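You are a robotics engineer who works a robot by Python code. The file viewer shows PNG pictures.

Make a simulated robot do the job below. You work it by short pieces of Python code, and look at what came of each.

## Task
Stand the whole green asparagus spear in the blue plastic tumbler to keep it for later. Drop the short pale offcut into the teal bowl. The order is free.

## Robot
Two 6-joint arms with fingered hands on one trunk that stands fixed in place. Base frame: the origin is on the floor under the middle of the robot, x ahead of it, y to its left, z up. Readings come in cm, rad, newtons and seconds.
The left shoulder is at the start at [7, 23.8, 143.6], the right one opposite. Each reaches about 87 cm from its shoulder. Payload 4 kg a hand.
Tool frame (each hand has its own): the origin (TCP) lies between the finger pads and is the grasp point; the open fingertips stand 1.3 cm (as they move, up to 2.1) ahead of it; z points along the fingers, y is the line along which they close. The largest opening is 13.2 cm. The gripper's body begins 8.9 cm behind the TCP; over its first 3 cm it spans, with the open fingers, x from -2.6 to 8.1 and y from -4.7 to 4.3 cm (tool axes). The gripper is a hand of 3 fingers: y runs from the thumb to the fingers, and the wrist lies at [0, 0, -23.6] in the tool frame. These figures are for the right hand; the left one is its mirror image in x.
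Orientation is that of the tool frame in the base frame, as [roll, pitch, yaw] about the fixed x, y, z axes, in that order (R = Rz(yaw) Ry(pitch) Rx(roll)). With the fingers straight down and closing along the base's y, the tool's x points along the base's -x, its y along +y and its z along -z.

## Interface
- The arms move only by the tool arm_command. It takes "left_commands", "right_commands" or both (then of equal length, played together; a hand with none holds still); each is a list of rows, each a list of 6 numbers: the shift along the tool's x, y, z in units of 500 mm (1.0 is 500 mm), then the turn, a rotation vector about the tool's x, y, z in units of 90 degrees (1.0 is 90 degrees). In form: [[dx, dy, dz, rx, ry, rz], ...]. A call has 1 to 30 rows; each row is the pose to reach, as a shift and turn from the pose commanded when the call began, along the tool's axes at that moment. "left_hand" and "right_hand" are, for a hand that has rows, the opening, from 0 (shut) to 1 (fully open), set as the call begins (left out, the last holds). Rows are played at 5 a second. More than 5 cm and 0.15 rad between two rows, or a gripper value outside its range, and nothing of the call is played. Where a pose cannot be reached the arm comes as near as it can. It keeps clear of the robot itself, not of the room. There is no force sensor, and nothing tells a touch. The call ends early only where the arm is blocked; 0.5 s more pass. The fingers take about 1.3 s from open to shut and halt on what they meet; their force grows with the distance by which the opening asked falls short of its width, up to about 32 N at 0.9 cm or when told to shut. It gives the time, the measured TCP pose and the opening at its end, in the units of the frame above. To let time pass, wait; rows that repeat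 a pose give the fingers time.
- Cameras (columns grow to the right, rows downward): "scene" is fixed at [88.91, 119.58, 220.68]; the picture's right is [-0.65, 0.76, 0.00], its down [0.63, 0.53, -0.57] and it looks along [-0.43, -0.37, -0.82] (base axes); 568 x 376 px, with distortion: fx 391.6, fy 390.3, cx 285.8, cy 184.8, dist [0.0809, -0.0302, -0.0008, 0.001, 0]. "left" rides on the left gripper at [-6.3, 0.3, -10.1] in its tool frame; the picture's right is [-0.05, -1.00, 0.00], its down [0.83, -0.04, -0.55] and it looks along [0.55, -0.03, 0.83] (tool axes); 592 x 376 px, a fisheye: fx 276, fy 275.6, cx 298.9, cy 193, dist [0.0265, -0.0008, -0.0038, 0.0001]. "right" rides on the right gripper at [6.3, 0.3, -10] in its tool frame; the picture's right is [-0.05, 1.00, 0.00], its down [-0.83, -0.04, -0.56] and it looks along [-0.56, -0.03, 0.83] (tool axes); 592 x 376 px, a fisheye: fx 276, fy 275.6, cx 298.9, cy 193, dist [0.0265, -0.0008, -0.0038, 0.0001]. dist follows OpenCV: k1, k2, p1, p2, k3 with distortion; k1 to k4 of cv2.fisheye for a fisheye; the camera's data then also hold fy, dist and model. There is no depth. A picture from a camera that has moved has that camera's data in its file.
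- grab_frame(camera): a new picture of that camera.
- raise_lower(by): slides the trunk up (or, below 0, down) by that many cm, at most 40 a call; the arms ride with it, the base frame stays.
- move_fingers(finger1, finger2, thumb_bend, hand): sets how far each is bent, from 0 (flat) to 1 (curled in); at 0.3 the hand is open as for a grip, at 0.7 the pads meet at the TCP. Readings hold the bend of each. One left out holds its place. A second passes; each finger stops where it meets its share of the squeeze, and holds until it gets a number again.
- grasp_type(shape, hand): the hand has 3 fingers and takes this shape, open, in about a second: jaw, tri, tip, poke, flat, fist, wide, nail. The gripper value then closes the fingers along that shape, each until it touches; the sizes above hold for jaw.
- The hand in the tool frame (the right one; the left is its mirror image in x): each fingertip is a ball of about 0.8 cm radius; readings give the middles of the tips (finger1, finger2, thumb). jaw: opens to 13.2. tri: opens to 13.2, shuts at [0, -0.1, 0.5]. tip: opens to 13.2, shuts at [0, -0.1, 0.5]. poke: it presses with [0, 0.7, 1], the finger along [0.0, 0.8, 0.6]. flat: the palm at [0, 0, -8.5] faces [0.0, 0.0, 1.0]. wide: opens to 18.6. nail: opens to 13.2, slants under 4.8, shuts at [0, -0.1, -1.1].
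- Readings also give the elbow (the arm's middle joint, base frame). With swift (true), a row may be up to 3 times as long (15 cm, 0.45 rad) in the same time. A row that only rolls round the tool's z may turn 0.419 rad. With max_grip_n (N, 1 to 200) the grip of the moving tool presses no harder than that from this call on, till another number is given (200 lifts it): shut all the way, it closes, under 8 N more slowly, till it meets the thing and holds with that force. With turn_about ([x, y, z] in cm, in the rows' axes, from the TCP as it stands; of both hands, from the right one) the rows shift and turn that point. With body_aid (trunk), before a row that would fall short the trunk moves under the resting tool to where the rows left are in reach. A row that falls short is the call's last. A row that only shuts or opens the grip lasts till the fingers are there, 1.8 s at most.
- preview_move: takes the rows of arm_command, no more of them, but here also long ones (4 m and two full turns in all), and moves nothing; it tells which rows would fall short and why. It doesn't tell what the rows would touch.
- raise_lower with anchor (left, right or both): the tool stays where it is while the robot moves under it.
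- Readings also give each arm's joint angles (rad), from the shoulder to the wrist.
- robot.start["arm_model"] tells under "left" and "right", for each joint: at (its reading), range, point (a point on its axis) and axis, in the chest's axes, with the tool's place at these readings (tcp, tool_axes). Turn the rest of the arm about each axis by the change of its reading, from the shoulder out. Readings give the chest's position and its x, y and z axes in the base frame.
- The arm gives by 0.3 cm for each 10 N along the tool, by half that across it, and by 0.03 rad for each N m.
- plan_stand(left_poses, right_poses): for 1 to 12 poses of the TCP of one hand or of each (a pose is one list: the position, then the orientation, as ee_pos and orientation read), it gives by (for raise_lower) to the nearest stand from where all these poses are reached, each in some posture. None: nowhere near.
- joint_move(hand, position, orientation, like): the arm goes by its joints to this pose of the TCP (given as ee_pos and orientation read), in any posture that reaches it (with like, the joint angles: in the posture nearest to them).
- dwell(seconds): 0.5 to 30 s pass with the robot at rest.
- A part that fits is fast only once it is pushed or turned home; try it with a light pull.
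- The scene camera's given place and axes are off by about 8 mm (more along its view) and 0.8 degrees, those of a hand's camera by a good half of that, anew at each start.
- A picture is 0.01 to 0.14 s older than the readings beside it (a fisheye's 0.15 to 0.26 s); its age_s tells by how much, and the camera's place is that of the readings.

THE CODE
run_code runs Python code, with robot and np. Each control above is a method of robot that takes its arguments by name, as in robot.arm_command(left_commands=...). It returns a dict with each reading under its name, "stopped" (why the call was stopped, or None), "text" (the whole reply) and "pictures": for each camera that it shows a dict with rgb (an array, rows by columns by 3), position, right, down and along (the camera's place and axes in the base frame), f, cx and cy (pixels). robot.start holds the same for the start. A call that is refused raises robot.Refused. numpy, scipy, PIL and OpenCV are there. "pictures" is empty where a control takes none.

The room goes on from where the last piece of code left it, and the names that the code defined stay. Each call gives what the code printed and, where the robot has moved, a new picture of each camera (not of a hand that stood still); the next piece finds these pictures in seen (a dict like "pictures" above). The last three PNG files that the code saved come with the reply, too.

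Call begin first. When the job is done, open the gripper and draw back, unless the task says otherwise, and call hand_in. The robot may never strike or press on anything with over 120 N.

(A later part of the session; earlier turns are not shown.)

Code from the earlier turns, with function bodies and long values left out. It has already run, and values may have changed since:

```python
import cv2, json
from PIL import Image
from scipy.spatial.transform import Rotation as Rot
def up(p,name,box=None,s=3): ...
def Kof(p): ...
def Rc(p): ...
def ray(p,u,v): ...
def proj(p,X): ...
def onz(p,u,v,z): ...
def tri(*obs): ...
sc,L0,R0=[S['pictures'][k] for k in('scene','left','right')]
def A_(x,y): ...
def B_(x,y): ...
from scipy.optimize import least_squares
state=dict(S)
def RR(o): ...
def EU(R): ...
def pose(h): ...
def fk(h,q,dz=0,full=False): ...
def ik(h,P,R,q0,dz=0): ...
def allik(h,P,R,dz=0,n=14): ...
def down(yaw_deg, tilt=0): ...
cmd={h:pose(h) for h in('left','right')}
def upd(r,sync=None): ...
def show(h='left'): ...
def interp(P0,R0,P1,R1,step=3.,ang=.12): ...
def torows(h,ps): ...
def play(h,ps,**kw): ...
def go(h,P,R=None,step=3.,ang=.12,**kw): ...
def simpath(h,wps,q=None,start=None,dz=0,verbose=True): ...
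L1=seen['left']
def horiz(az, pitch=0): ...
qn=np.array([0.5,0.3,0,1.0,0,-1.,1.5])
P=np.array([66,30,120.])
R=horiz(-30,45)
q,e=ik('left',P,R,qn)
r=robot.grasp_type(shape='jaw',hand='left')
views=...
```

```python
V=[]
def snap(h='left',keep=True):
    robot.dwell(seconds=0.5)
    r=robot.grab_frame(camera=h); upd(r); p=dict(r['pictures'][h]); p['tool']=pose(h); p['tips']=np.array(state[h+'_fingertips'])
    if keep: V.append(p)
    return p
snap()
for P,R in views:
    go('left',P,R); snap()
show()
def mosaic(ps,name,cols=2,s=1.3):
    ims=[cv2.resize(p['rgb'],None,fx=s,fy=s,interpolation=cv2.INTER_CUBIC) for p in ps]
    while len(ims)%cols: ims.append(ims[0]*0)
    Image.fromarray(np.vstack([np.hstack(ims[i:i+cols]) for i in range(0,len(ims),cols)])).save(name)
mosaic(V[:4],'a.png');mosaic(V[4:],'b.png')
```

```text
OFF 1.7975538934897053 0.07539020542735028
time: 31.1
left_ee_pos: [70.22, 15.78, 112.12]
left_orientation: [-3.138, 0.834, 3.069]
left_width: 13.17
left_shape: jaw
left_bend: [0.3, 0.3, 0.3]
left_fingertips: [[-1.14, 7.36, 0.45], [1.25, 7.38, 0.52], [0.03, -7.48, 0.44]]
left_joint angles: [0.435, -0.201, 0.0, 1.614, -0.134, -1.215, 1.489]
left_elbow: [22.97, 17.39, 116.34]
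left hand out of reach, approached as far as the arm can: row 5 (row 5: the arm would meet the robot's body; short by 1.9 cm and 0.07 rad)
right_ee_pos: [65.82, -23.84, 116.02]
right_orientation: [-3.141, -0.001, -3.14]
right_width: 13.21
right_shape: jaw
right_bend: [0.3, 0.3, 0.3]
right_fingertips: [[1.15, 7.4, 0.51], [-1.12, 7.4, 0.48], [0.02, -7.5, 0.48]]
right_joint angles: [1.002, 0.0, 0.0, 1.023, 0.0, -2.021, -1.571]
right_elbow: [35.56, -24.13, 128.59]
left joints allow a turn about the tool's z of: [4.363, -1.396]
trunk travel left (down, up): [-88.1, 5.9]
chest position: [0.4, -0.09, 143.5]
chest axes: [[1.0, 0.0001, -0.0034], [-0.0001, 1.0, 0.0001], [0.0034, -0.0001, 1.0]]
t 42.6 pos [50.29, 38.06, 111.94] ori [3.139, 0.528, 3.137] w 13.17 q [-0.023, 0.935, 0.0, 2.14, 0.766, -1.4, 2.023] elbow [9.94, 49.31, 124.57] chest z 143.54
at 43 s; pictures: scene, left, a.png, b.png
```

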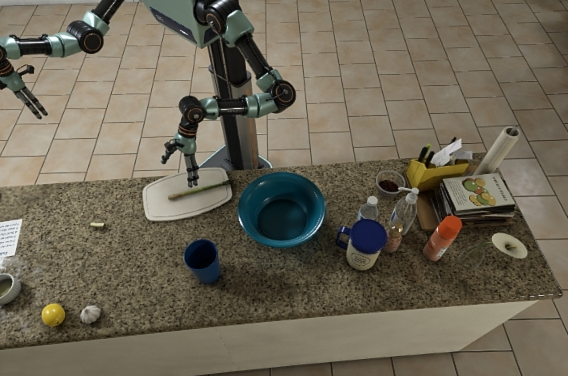

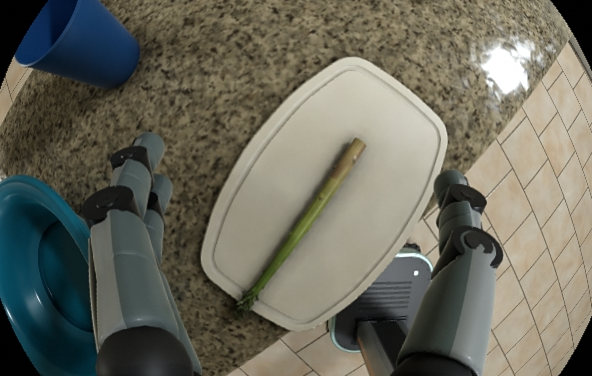

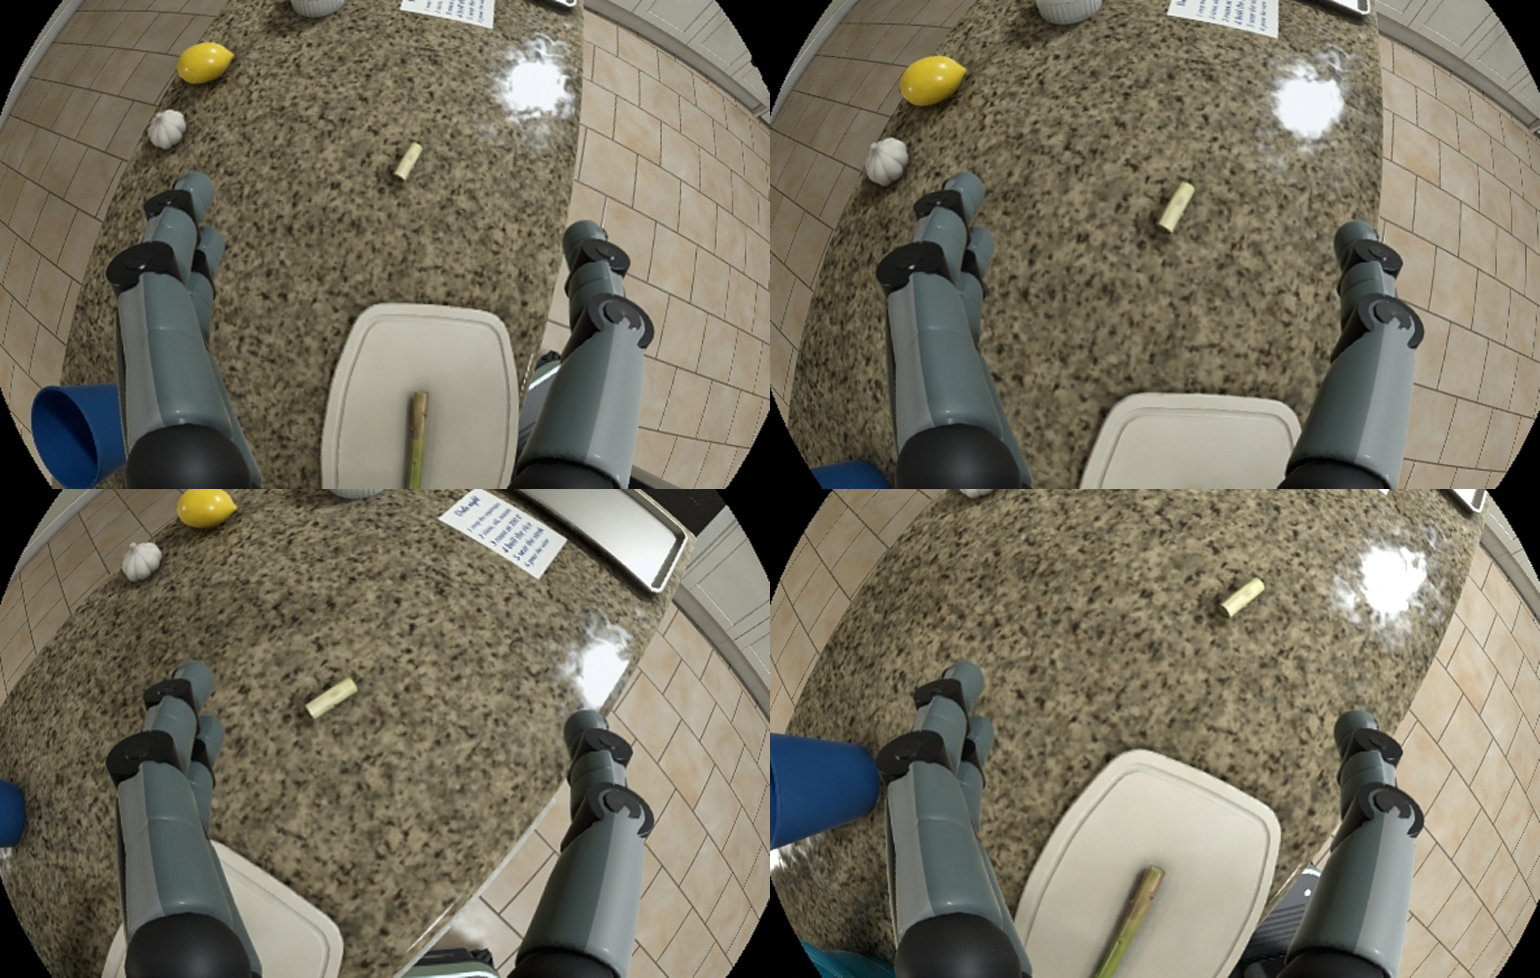

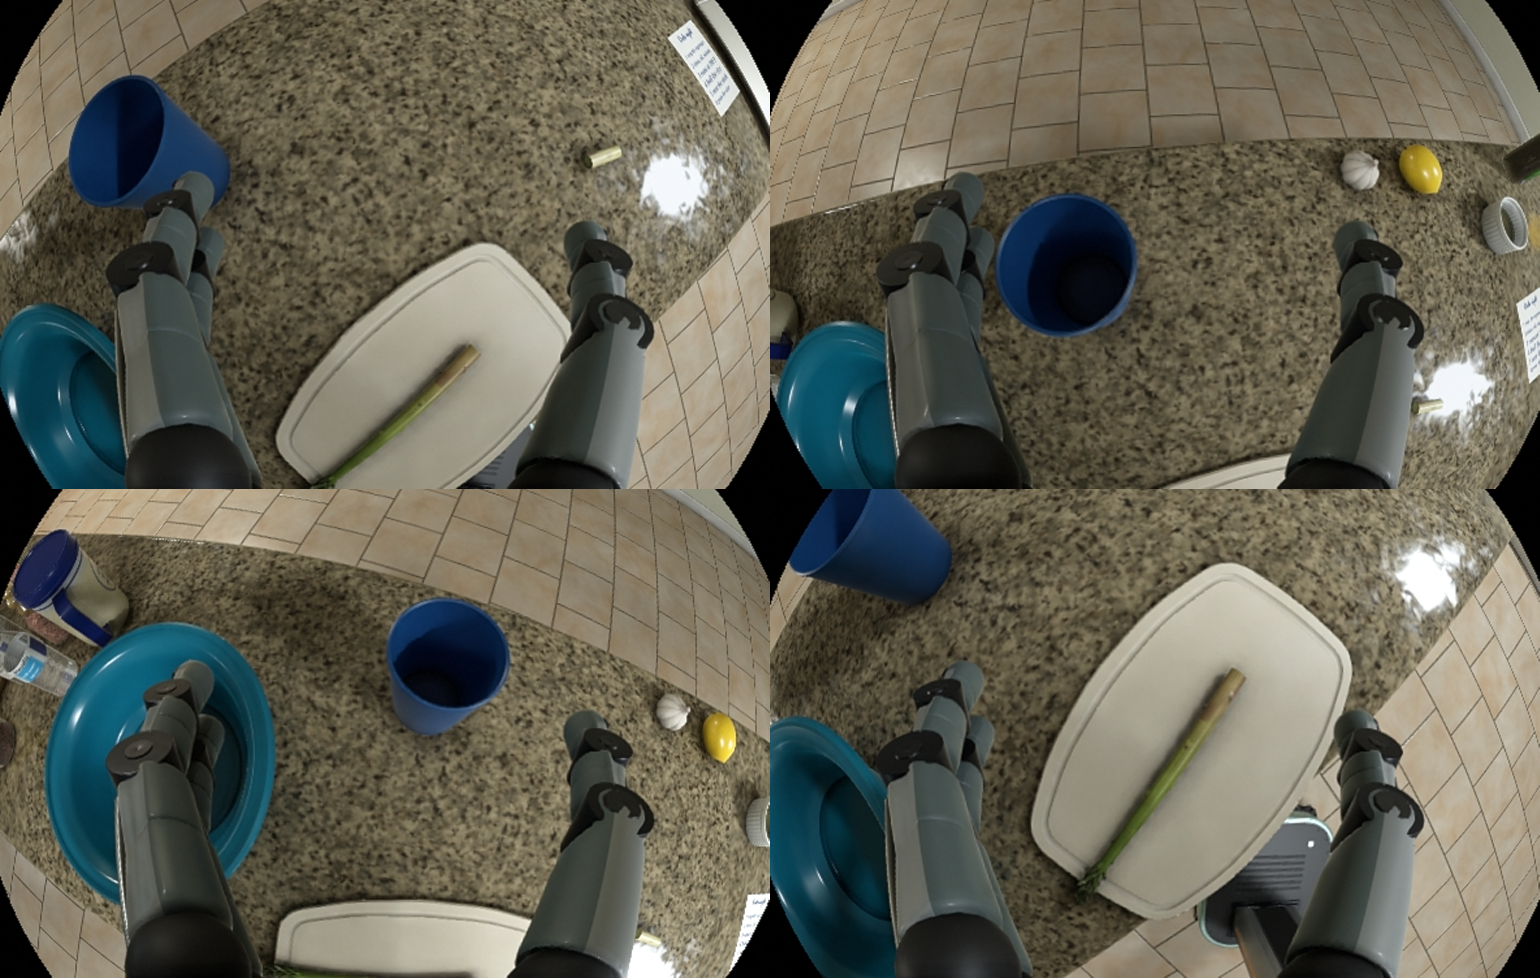

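```python
def ortho(p,z,x0=20,x1=110,y0=-10,y1=90,res=.1):
    xs=np.arange(x1,x0,-res); ys=np.arange(y1,y0,-res)
    X,Y=np.meshgrid(xs,ys,indexing='ij')
    uv=proj(p,np.c_[X.ravel(),Y.ravel(),np.full(X.size,z)]).reshape(X.shape+(2,)).astype(np.float32)
    return cv2.remap(p['rgb'],uv[...,0],uv[...,1],cv2.INTER_CUBIC),uv
sift=cv2.SIFT_create(4000,contrastThreshold=0.02)
def feats(p):
    im,uv=ortho(p,91.); g=cv2.cvtColor(im,cv2.COLOR_RGB2GRAY)
    m=((uv[...,0]>30)&(uv[...,0]<562)&(uv[...,1]>6)&(uv[...,1]<370)).astype(np.uint8)*255
    kp,de=sift.detectAndCompute(g,m)
    xy=np.array([[110-k.pt[1]*.1,90-k.pt[0]*.1,91.] for k in kp])
    return xy,proj(p,xy),de
F=[feats(p) for p in V]
M=[]
bf=cv2.BFMatcher()
for i in range(len(V)):
    for j in range(i+1,len(V)):
        ms=[a for a,b in bf.knnMatch(F[i][2],F[j][2],k=2) if a.distance<.7*b.distance]
        ms=[a for a in ms if np.linalg.norm(F[i][0][a.queryIdx]-F[j][0][a.trainIdx])<2]
        if len(ms)>15:
            ms=ms[::max(1,len(ms)//80)]
            M.append((i,j,np.array([F[i][1][a.queryIdx] for a in ms]),np.array([F[j][1][a.trainIdx] for a in ms])))
print([(m[0],m[1],len(m[2])) for m in M])
def camdirs(p,uv):
    return np.array([Rc(p).T@ray(p,u,v)[1] for u,v in uv])
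MD=[(i,j,camdirs(V[i],a),camdirs(V[j],b)) for i,j,a,b in M]
def corr(p,he,d=np.zeros(6)):
    q=dict(p); R=Rc(p)
    R2=Rot.from_rotvec(d[3:]).as_matrix()@R@Rot.from_rotvec(he[3:]).as_matrix()
    q['position']=p['position']+R@he[:3]+d[:3]; q['right'],q['down'],q['along']=R2.T
    return q
def resid(x):
    he=x[:6]; z=x[6]; D=x[7:].reshape(-1,6)
    C=[corr(p,he,d) for p,d in zip(V,D)]; out=[]
    for i,j,a,b in MD:
        Xs=[]
        for k,dd in((i,a),(j,b)):
            w=dd@Rc(C[k]).T; o=C[k]['position']; Xs.append(o+w*((z-o[2])/w[:,2])[:,None])
        out.append(((Xs[0]-Xs[1])[:,:2]/.08).ravel())
    out+= [he[:3]/.4*3,he[3:]/.008*3,(D[:,:3]/.06*3).ravel(),(D[:,3:]/.002*3).ravel()]
    return np.concatenate(out)
x0=np.r_[np.zeros(6),91,np.zeros(6*len(V))]
sol=least_squares(resid,x0,loss='soft_l1',f_scale=2.,x_scale='jac')
HE=sol.x[:6];ZC=sol.x[6];DD=sol.x[7:].reshape(-1,6)
print(HE[:3],np.degrees(HE[3:]),ZC,np.median(np.abs(sol.fun))*.08); print(DD[:,:3],np.degrees(DD[:,3:]))
VC=[corr(p,HE,d) for p,d in zip(V,DD)]
ims=[ortho(VC[k],ZC+.75,72,86,14,28,.03)[0] for k in(0,1,2,3,4)]
Image.fromarray(np.vstack([np.hstack(ims[:3]),np.hstack(ims[3:]+[np.mean(ims,0).astype(np.uint8)])])).save('a.png')
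```

```text
[(0, 1, 84), (0, 2, 81), (0, 3, 81), (0, 4, 82), (0, 5, 83), (0, 6, 81), (0, 7, 86), (1, 2, 83), (1, 3, 83), (1, 4, 85), (1, 5, 85), (1, 6, 87), (1, 7, 95), (2, 3, 83), (2, 4, 83), (2, 5, 89), (2, 6, 81), (2, 7, 92), (3, 4, 84), (3, 5, 87), (3, 6, 86), (3, 7, 86), (4, 5, 85), (4, 6, 81), (4, 7, 86), (5, 6, 85), (5, 7, 83), (6, 7, 81)]
[ 0.15  0.18 -0.18] [-0.12 -0.71 -0.45] 91.94037847643929 0.011226551562993237
[[ 0.   -0.02  0.04]
 [-0.03 -0.01  0.11]
 [ 0.06 -0.09 -0.04]
 [-0.02  0.04 -0.04]
 [-0.03  0.03  0.02]
 [-0.07 -0.01 -0.05]
 [ 0.04 -0.   -0.01]
 [ 0.13  0.02  0.02]] [[ 0.03 -0.05 -0.02]
 [ 0.03  0.06 -0.02]
 [-0.16  0.05 -0.03]
 [ 0.05 -0.02 -0.02]
 [ 0.02  0.05  0.05]
 [-0.04 -0.02 -0.04]
 [ 0.01 -0.07  0.03]
 [ 0.13 -0.06  0.03]]
at 43 s; pictures: a.png
```

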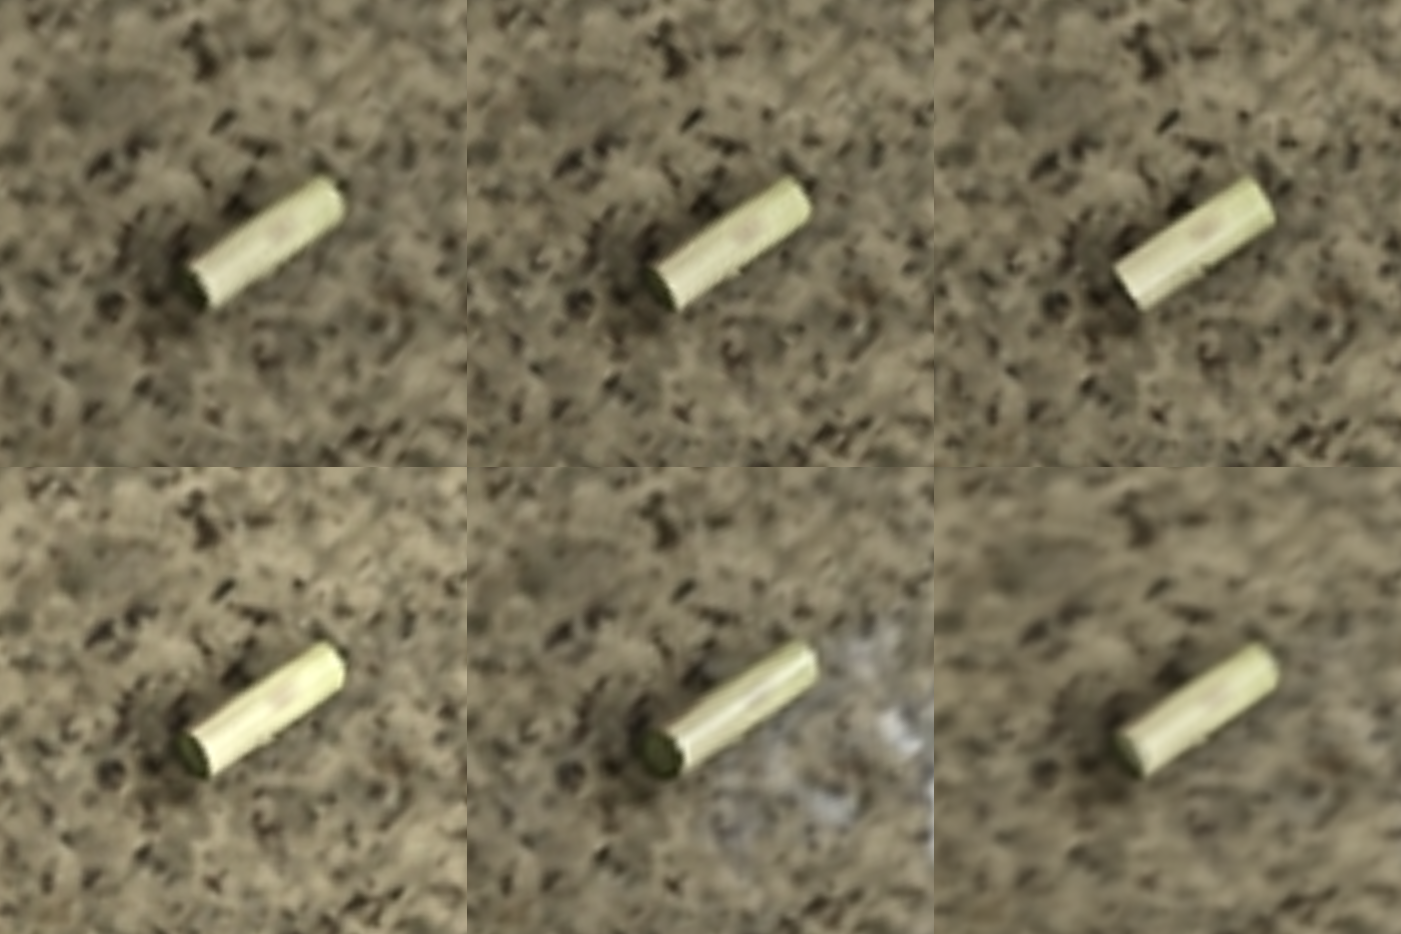

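```python
def blue_mask(p,lo,hi):
    h=cv2.cvtColor(p['rgb'],cv2.COLOR_RGB2HSV)
    return ((h[...,0]>=lo)&(h[...,0]<=hi)&(h[...,1]>150)).astype(np.uint8)
def circ(c,r,z,n=90):
    t=np.linspace(0,2*np.pi,n,endpoint=False); return np.c_[c[0]+r*np.cos(t),c[1]+r*np.sin(t),np.full(n,z)]
def hullpts(p,lo,hi):
    m=blue_mask(p,lo,hi); n,l,st,_=cv2.connectedComponentsWithStats(m)
    return l,st
from scipy.spatial import ConvexHull
obs=[]
for k,seed in((4,(75,110)),(5,(200,190)),(6,(345,100)),(7,(90,40))):
    m=blue_mask(VC[k],102,125); m=cv2.morphologyEx(m,cv2.MORPH_CLOSE,np.ones((3,3)))
    n,l=cv2.connectedComponents(m); mm=(l==l[seed[1],seed[0]]).astype(np.uint8)
    c=max(cv2.findContours(mm,cv2.RETR_EXTERNAL,cv2.CHAIN_APPROX_NONE)[0],key=len)[:,0].astype(float)
    c=c[(c[:,1]>3)&(c[:,0]>3)]
    obs.append((k,c))
def rs(x):
    out=[]
    for k,c in obs:
        uv=proj(VC[k],np.vstack([circ(x[:2],x[2],x[3]),circ(x[:2],x[4],ZC)]))
        E=ConvexHull(uv).equations; out.append((c@E[:,:2].T+E[:,2]).max(1)+.5)
    return np.concatenate(out)
s=least_squares(rs,[66,64.5,4.5,106,3],loss='cauchy',f_scale=1.); CUP=s.x; print('cup',CUP,np.median(abs(s.fun)))
def over(p,ptsl,s=2.5):
    im=cv2.resize(p['rgb'],None,fx=s,fy=s,interpolation=cv2.INTER_CUBIC)
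    for pts in ptsl:
        for u,v in proj(p,pts):
            if abs(u)<2000 and abs(v)<2000: cv2.circle(im,(int((u+.5)*s),int((v+.5)*s)),1,(255,0,0),-1)
    return im
pl=[circ(CUP,CUP[2],CUP[3]),circ(CUP,CUP[4],ZC),circ([34.5,71],14.5,103)]
Image.fromarray(np.vstack([over(VC[6],pl,2),over(VC[4],pl,2)])).save('a.png')
L0c=corr(L0,HE);L1c=corr(L1,HE)
ims=[ortho(p,93.5,30,62,24,50,.05)[0] for p in(VC[7],VC[4],L1c)]
Image.fromarray(np.hstack(ims)).save('b.png')
```

```text
cup [ 65.84  64.37   5.07 106.84   3.19] 1.2611793591692546
at 43 s; pictures: a.png, b.png
```

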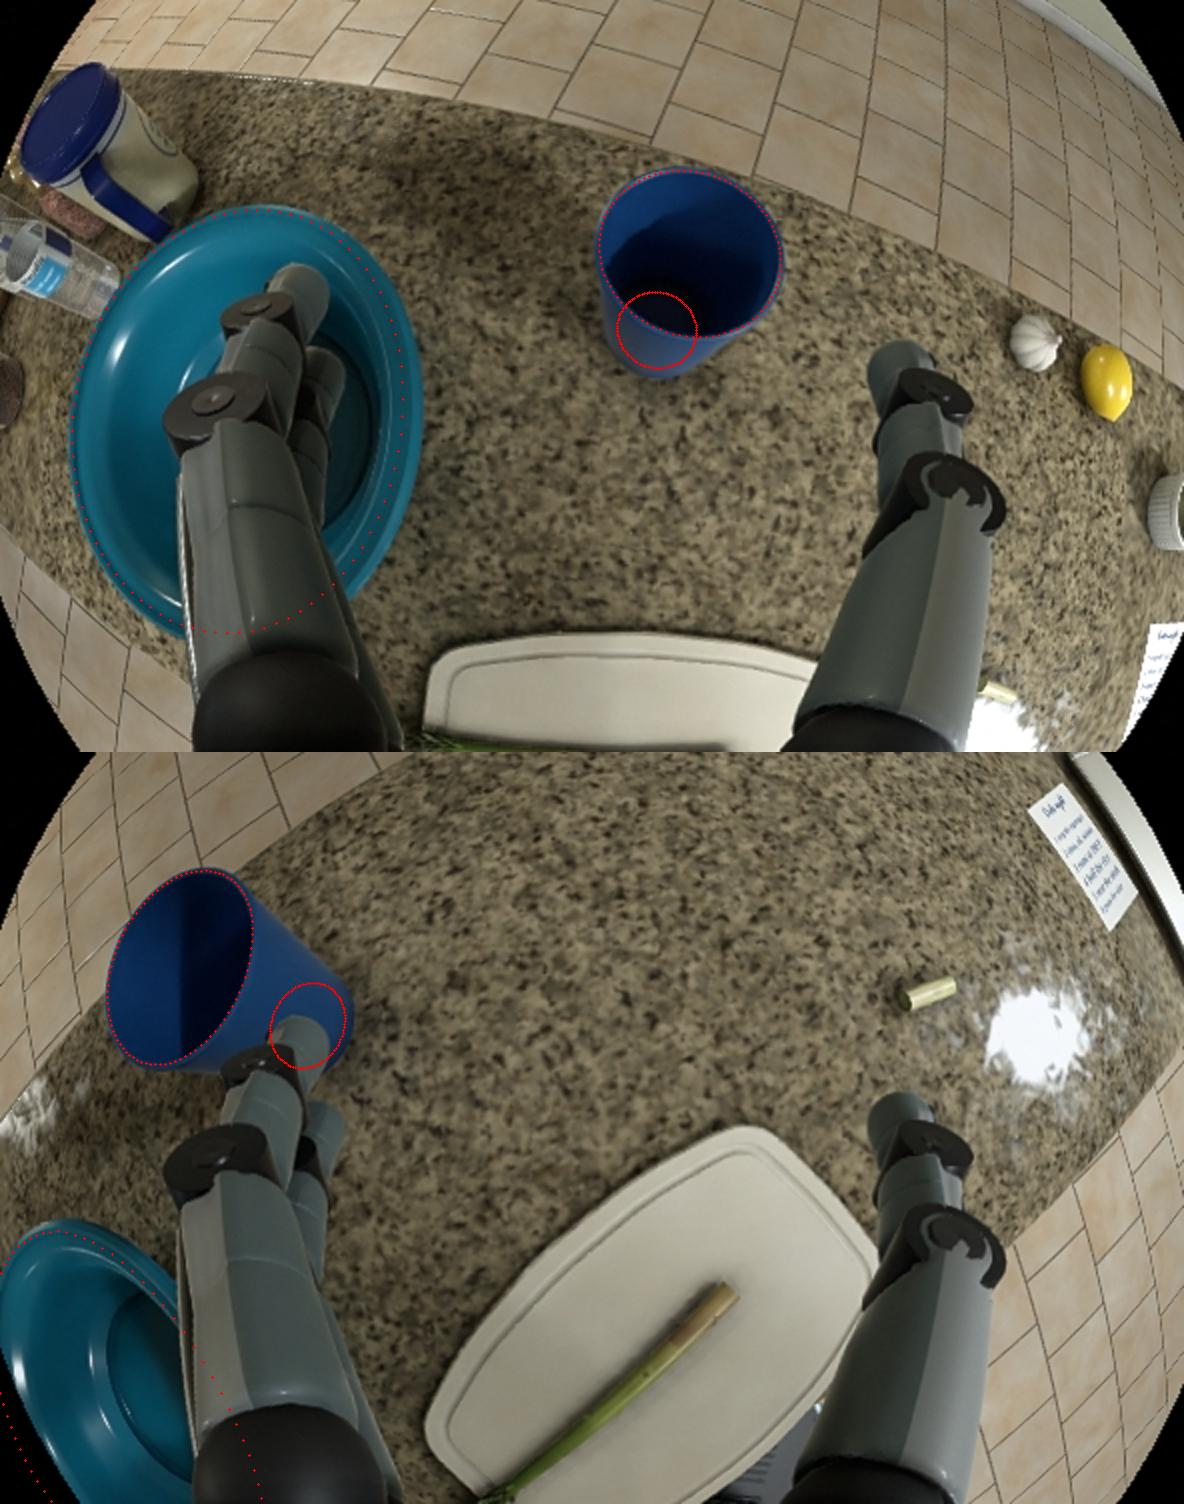

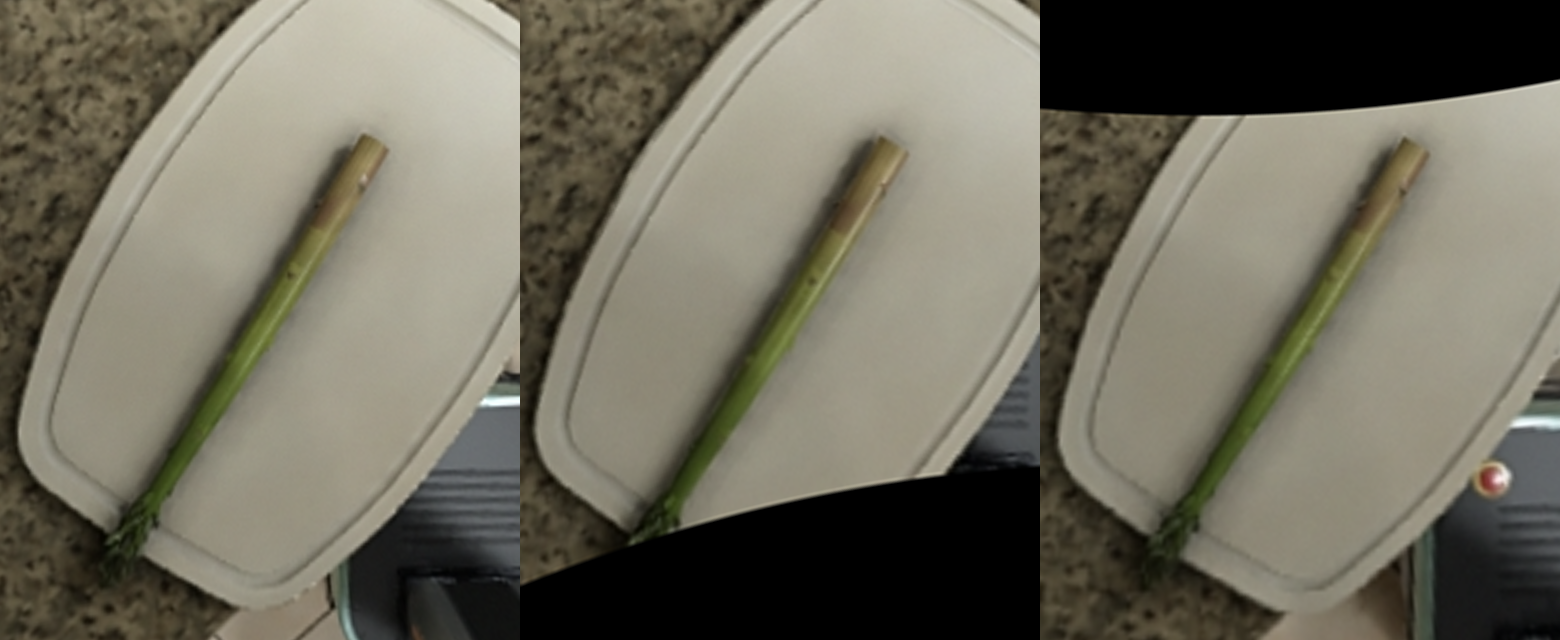

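```python
OC=np.array([78.72,20.08,ZC+.75]); OA=-55.5
def gR(a,b,g): return horiz(a,90-b)@Rot.from_euler('x',g,degrees=True).as_matrix()
TIPS=lambda w: np.array([[-1.2,w/2+.8,.5],[1.2,w/2+.8,.5],[0,-w/2-.85,.4]])
def wristdist(R):
    h=TIPS(1.5)@R.T
    P=OC-np.array([0,0,.45])@R.T; P[2]=ZC+.8-h[:,2].min()
    W=P-23.6*R[:,2]
    return P,np.hypot(W[0]-7,W[1]-23.8),W[2],h[:,2]-h[:,2].min()
for a in(-55.5,-50,-45,-40):
  for b in (15,18,21,24,27):
    for g in (-16,-12,-8,8,12,16):
        R=gR(a,b,g);P,d,wz,h=wristdist(R)
        if 62<d<63.6: print(a,b,g,'d %.2f wz %.1f'%(d,wz),h)
# reach of the arm against elbow angle
for j4 in (.035,.1,.2,.3,.4):
    pts=fk('left',np.array([1.3,0,0,j4,0,-1,1]),0,True)[2]; print(j4,np.linalg.norm(pts[5]-pts[1]),pts[1])
```

```text
-55.5 15 -16 d 62.92 wz 115.5 [1.06 0.44 0.  ]
-55.5 18 -16 d 62.23 wz 115.1 [1.11 0.36 0.  ]
-55.5 18 -12 d 63.48 wz 115.4 [0.9  0.16 0.  ]
-55.5 21 -12 d 62.83 wz 115.0 [0.95 0.09 0.  ]
-55.5 24 -12 d 62.19 wz 114.5 [1.   0.02 0.  ]
-55.5 24 -8 d 63.52 wz 114.8 [0.98 0.   0.18]
-55.5 27 -8 d 62.92 wz 114.4 [1.09 0.   0.24]
-50 15 -16 d 62.89 wz 115.5 [1.06 0.44 0.  ]
-50 18 -16 d 62.10 wz 115.1 [1.11 0.36 0.  ]
-50 18 -12 d 63.23 wz 115.4 [0.9  0.16 0.  ]
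-50 21 -12 d 62.47 wz 115.0 [0.95 0.09 0.  ]
-50 24 -8 d 62.95 wz 114.8 [0.98 0.   0.18]
-50 27 -8 d 62.25 wz 114.4 [1.09 0.   0.24]
-45 15 -16 d 62.94 wz 115.5 [1.06 0.44 0.  ]
-45 18 -16 d 62.07 wz 115.1 [1.11 0.36 0.  ]
-45 18 -12 d 63.08 wz 115.4 [0.9  0.16 0.  ]
-45 21 -12 d 62.24 wz 115.0 [0.95 0.09 0.  ]
-45 21 -8 d 63.32 wz 115.2 [0.86 0.   0.11]
-45 24 -8 d 62.51 wz 114.8 [0.98 0.   0.18]
-40 15 -16 d 63.07 wz 115.5 [1.06 0.44 0.  ]
-40 18 -16 d 62.13 wz 115.1 [1.11 0.36 0.  ]
-40 18 -12 d 63.00 wz 115.4 [0.9  0.16 0.  ]
-40 21 -12 d 62.08 wz 115.0 [0.95 0.09 0.  ]
-40 21 -8 d 63.04 wz 115.2 [0.86 0.   0.11]
-40 24 -8 d 62.15 wz 114.8 [0.98 0.   0.18]
0.035 63.68563896519798 [  7.07  23.69 143.59]
0.1 63.81080275638448 [  7.07  23.69 143.59]
0.2 63.87174846117304 [  7.07  23.69 143.59]
0.3 63.77305833100478 [  7.07  23.69 143.59]
0.4 63.51497909031347 [  7.07  23.69 143.59]
at 43 s; pictures: none, as the robot has not moved
```

```python
im,_=ortho(sc,ZC,-10,130,-50,120,.15)
im2,_=ortho(R0,ZC,-10,130,-50,120,.15)
def mark(im,x,y,c=(255,0,0)): cv2.circle(im,(int((120-y)/.15),int((130-x)/.15)),4,c,-1)
m=(im.sum(2)==0); im[m]=im2[m]
for x,y in[(65.8,-23.8),(65.8,-15.4),(35.5,-24),(7,23.8),(7,-23.8),(0,0),(78.7,20.1),(65.8,64.4),(35,70)]: mark(im,x,y)
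Image.fromarray(im).save('a.png')
RG=gR(-50,19,-12); PG,d,wz,h=wristdist(RG); print(PG,d,wz,h)
print(robot.plan_stand(left_poses=[list(PG)+list(EU(RG)),list(PG+[0,0,6])+list(EU(RG))])['text'])
q=simpath('left',[([58,30,130],horiz(-20,50))])
P1=np.array([58,30,105.5]); 
simpath('left',[([70,24,103],gR(-50,25,-12)),(PG+[0,0,5],RG),(PG,RG)],q=q,start=(P1,horiz(-20,50)),dz=-24.5)
```

```text
[78.56 20.13 93.42] 62.97561886063253 115.25147488976442 [0.92 0.14 0.  ]
by: None
[ 58.  30. 130.] q [ 0.61  0.59  0.    2.03  0.84 -1.83  1.62] maxdq 0.08 err 0.00 elbow [ 24.84  41.43 123.45] wrist [ 43.72  35.2  148.11]
[ 70.  24. 103.] q [ 0.99  0.11  0.    1.35  0.3  -1.9   0.82] maxdq 0.19 err 0.00 elbow [ 35.32  27.26 104.07] wrist [ 59.96  28.33 123.96]
[78.56 20.13 98.42] q [ 1.32 -0.02  0.    0.54  0.1  -1.48  0.76] maxdq 0.31 err 0.00 elbow [ 38.87  23.19 114.16] wrist [ 69.95  22.75 120.29]
[78.56 20.13 93.42] q [ 1.25 -0.02  0.    0.52  0.1  -1.4   0.75] maxdq 0.05 err 0.00 elbow [ 38.45  23.19 111.95] wrist [ 69.95  22.75 115.29]
at 43 s; pictures: scene, a.png
```

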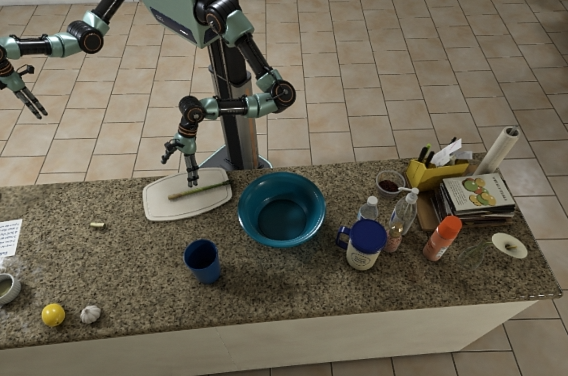

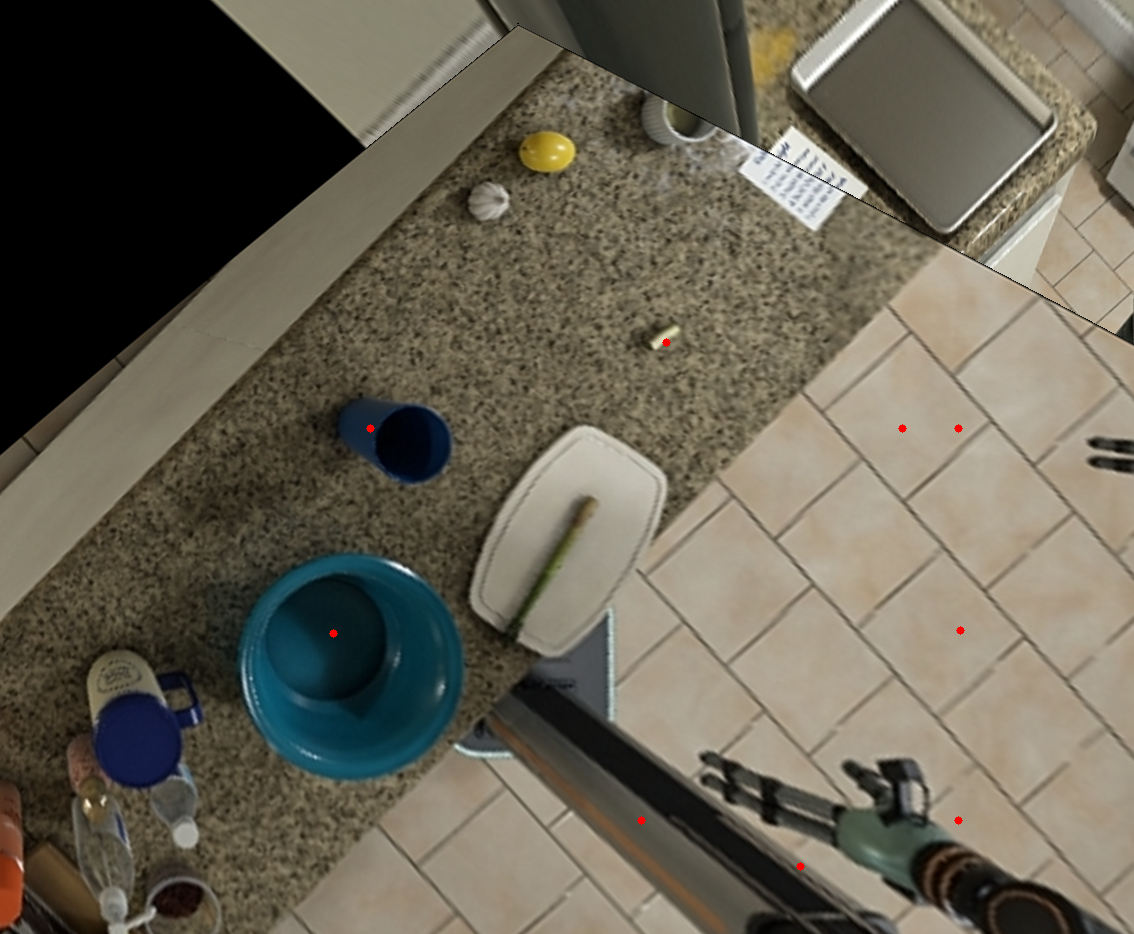

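```python
for a,b,g in[(-50,19,-12),(-50,21,-12),(-45,21,-12),(-45,24,-12),(-45,27,-12),(-45,27,-15)]:
    R=gR(a,b,g);P,d,wz,h=wristdist(R)
    print(a,b,g,'%.2f'%d,h,robot.plan_stand(left_poses=[list(P)+list(EU(R))])['text'])
def prev(h,wps):
    return robot.preview_move(**{h+'_commands':torows(h,[(np.array(P,float),R) for P,R in wps])})['text']
print(prev('left',[([62,30,122],horiz(-20,55)),(PG+[-3,1,32],gR(-50,24,-12)),(PG+[0,0,29.5],RG),(PG+[0,0,24.5],RG)]))
```

```text
-50 19 -12 62.98 [0.92 0.14 0.  ] by: None
-50 21 -12 62.47 [0.95 0.09 0.  ] by: None
-45 21 -12 62.24 [0.95 0.09 0.  ] by: None
-45 24 -12 61.42 [1.   0.02 0.  ] by: None
-45 27 -12 60.63 [1.09 0.   0.05] by: -30.0
-45 27 -15 59.86 [1.19 0.1  0.  ] by: -30.0
every row is in reach
left fingertips at the last pose, as now bent (base frame): [[84.7, 24.3, 119.2], [83.3, 26.0, 118.4], [73.4, 15.0, 115.9]]
at 43 s; pictures: scene
```

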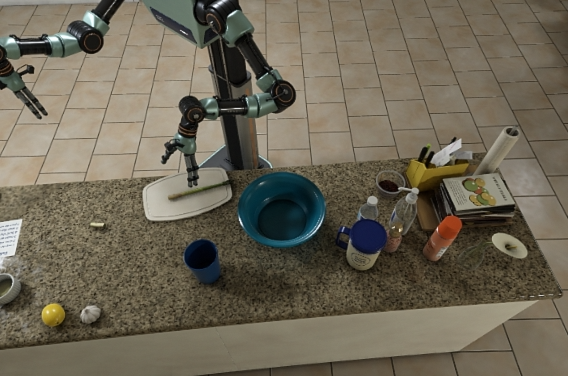

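```python
go('left',[62,30,122],horiz(-20,55))
go('left',PG+[-3,1,32],gR(-50,24,-12),left_hand=0.3); show()
r=robot.raise_lower(by=-24.5); upd(r); cmd['left']=(cmd['left'][0]+[0,0,-24.5],cmd['left'][1]); cmd['right']=pose('right'); show(); show('right')
p=snap(); print(state['left_fingertips'])
```

```text
t 46.9 pos [75.74, 20.98, 125.14] ori [2.93, 0.416, 2.259] w 4.82 q [1.115, 0.026, 0.0, 1.021, 0.194, -1.698, 0.782] elbow [37.1, 24.63, 132.01] chest z 143.54
t 50.4 pos [75.68, 21.21, 100.61] ori [2.926, 0.422, 2.264] w 3.89 q [1.112, 0.028, 0.0, 1.018, 0.195, -1.688, 0.784] elbow [37.1, 24.4, 108.01] chest z 119.33
t 50.4 pos [65.7, -23.67, 91.61] ori [-3.14, -0.001, -3.14] w 13.21 q [0.998, 0.0, 0.0, 1.021, -0.002, -2.018, -1.571] elbow [35.68, -23.88, 104.45] chest z 119.33
[[-1.22, 2.84, 0.53], [1.14, 2.83, 0.56], [-0.07, -2.9, 0.38]]
at 51 s; pictures: scene, right, left
```

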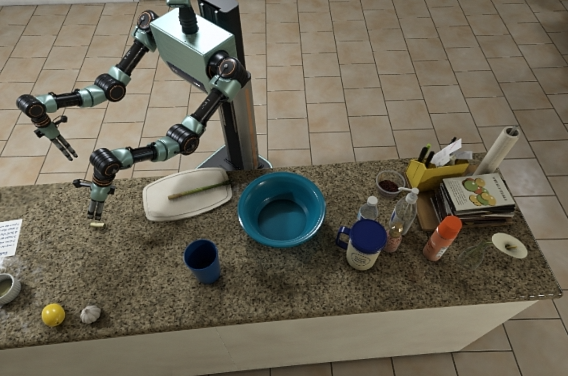

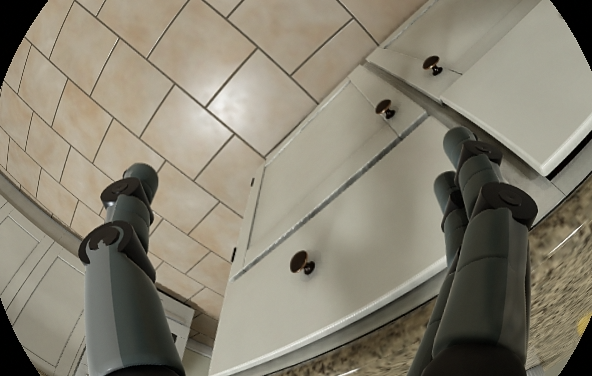

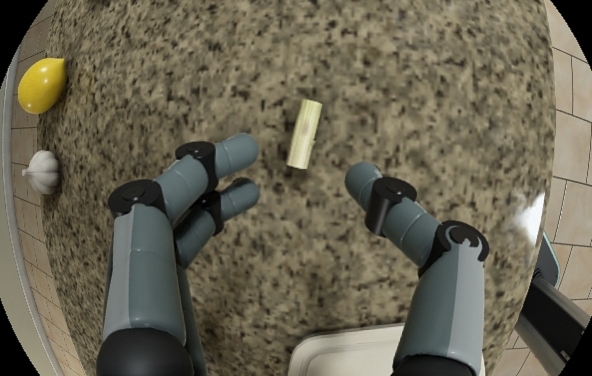

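```python
go('left',PG+[0,0,5],RG,step=1.,ang=.03,left_hand=0.24); snap()
go('left',PG+[0,0,2.5],RG,step=1.); p=snap(); show()
def tipsw(h='left'):
    P,R=pose(h); return np.array(state[h+'_fingertips'])@R.T+P
print(tipsw())
def sphere_outline(p,c,r,n=40):
    d=c-p['position'];d/=np.linalg.norm(d);a=np.cross(d,[0,0,1.]);a/=np.linalg.norm(a);b=np.cross(d,a)
    t=np.linspace(0,2*np.pi,n,endpoint=False);return c+r*(np.outer(np.cos(t),a)+np.outer(np.sin(t),b))
ax=np.array([np.cos(np.radians(OA)),np.sin(np.radians(OA)),0]); nx=np.array([-ax[1],ax[0],0])
def cyl(c,ax,L,r):
    nx=np.cross([0,0,1.],ax);nx/=np.linalg.norm(nx);uz=np.cross(ax,nx)
    t=np.linspace(0,2*np.pi,30);ring=r*(np.outer(np.cos(t),nx)+np.outer(np.sin(t),uz))
    s=np.linspace(-L/2,L/2,25)[:,None]
    return np.vstack([c+ax*L/2+ring,c-ax*L/2+ring,c+s*ax+nx*r,c+s*ax-nx*r])
pc=corr(p,HE)
im=over(pc,[cyl(OC,ax,5,.75)]+[sphere_outline(pc,t,.8) for t in tipsw()],5)
Image.fromarray(im[450:1400,900:2100]).save('a.png')
```

```text
t 54.4 pos [78.84, 20.01, 95.66] ori [2.928, 0.337, 2.261] w 3.09 q [1.258, -0.016, 0.0, 0.579, 0.105, -1.454, 0.75] elbow [38.62, 23.02, 112.35] chest z 119.33
[[81.45 20.72 96.09]
 [79.9  22.44 95.3 ]
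 [77.21 18.28 94.8 ]]
at 55 s; pictures: scene, left, a.png
```

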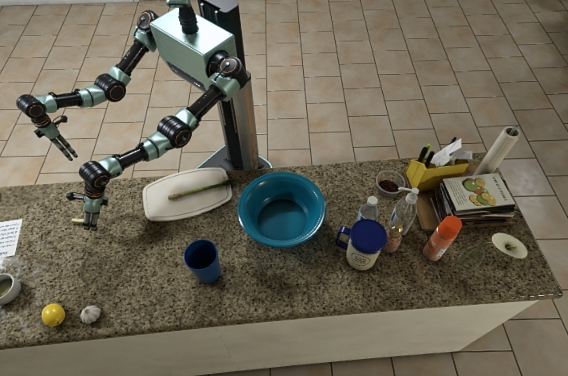

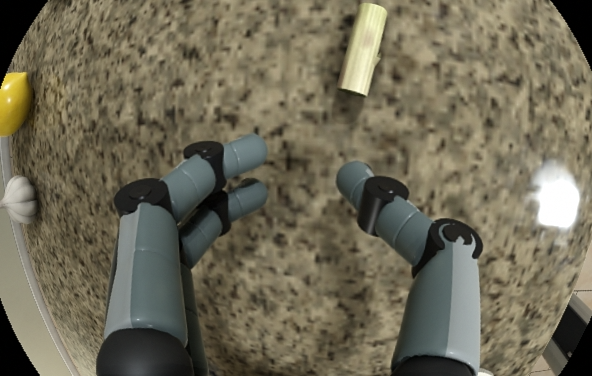

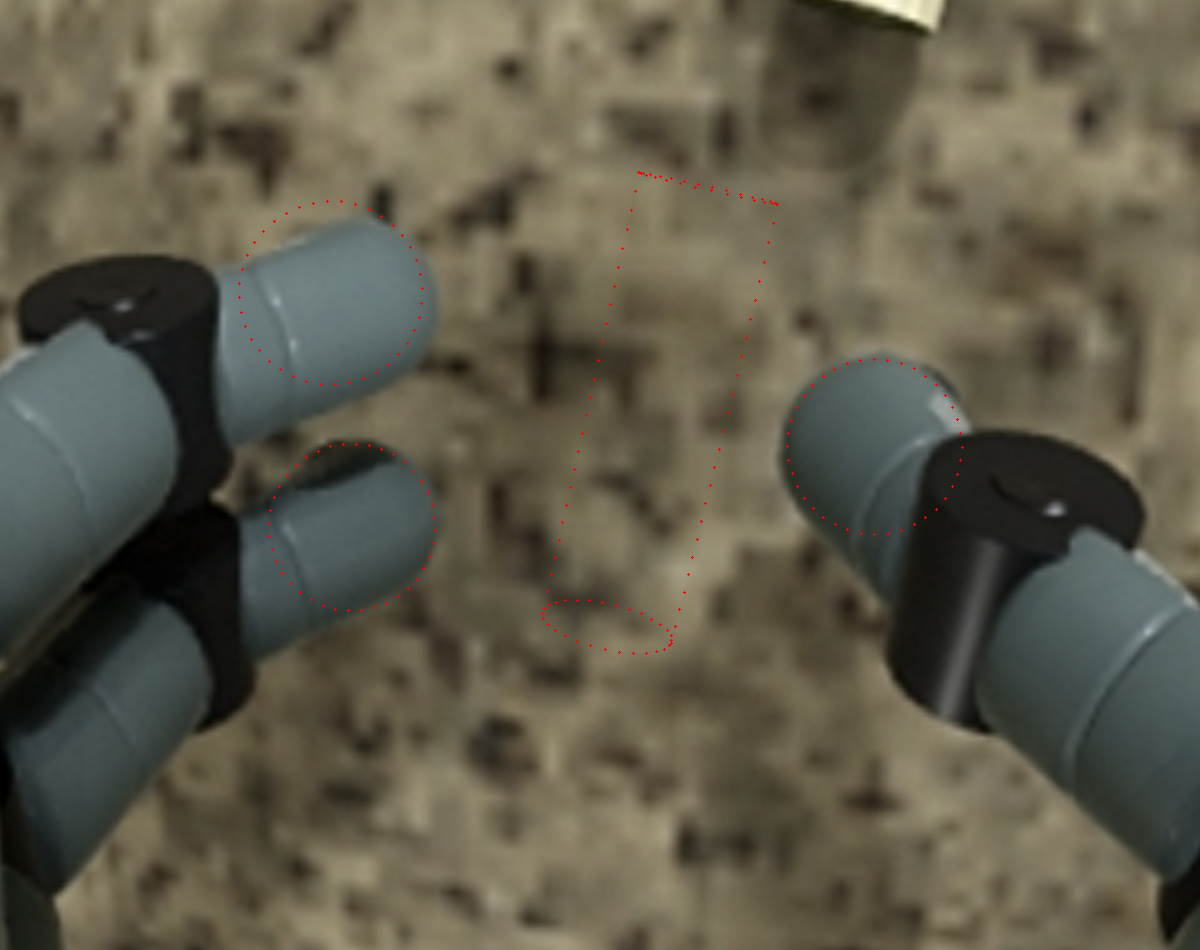

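```python
p2=snap()
mosaic(V[-4:],'a.png')
ims=[ortho(corr(p,HE),ZC+.75,70,92,6,28,.05)[0] for p in V[-4:]]
Image.fromarray(np.hstack(ims)).save('b.png')
for p in V[-4:]: print(p['tool'][0], (p['tips']@p['tool'][1].T+p['tool'][0])[:,2])
s2=robot.grab_frame(camera='scene')['pictures']['scene']
Image.fromarray(np.vstack([cv2.resize(x['rgb'][150:340,0:340],None,fx=3,fy=3,interpolation=cv2.INTER_CUBIC) for x in(sc,s2)])).save('c.png')
```

```text
[ 75.68  21.21 100.61] [101.19 100.2   99.73]
[78.69 20.15 98.13] [98.55 97.77 97.27]
[78.84 20.01 95.66] [96.09 95.3  94.8 ]
[78.84 20.01 95.66] [96.09 95.3  94.8 ]
at 55 s; pictures: scene, a.png, b.png, c.png
```

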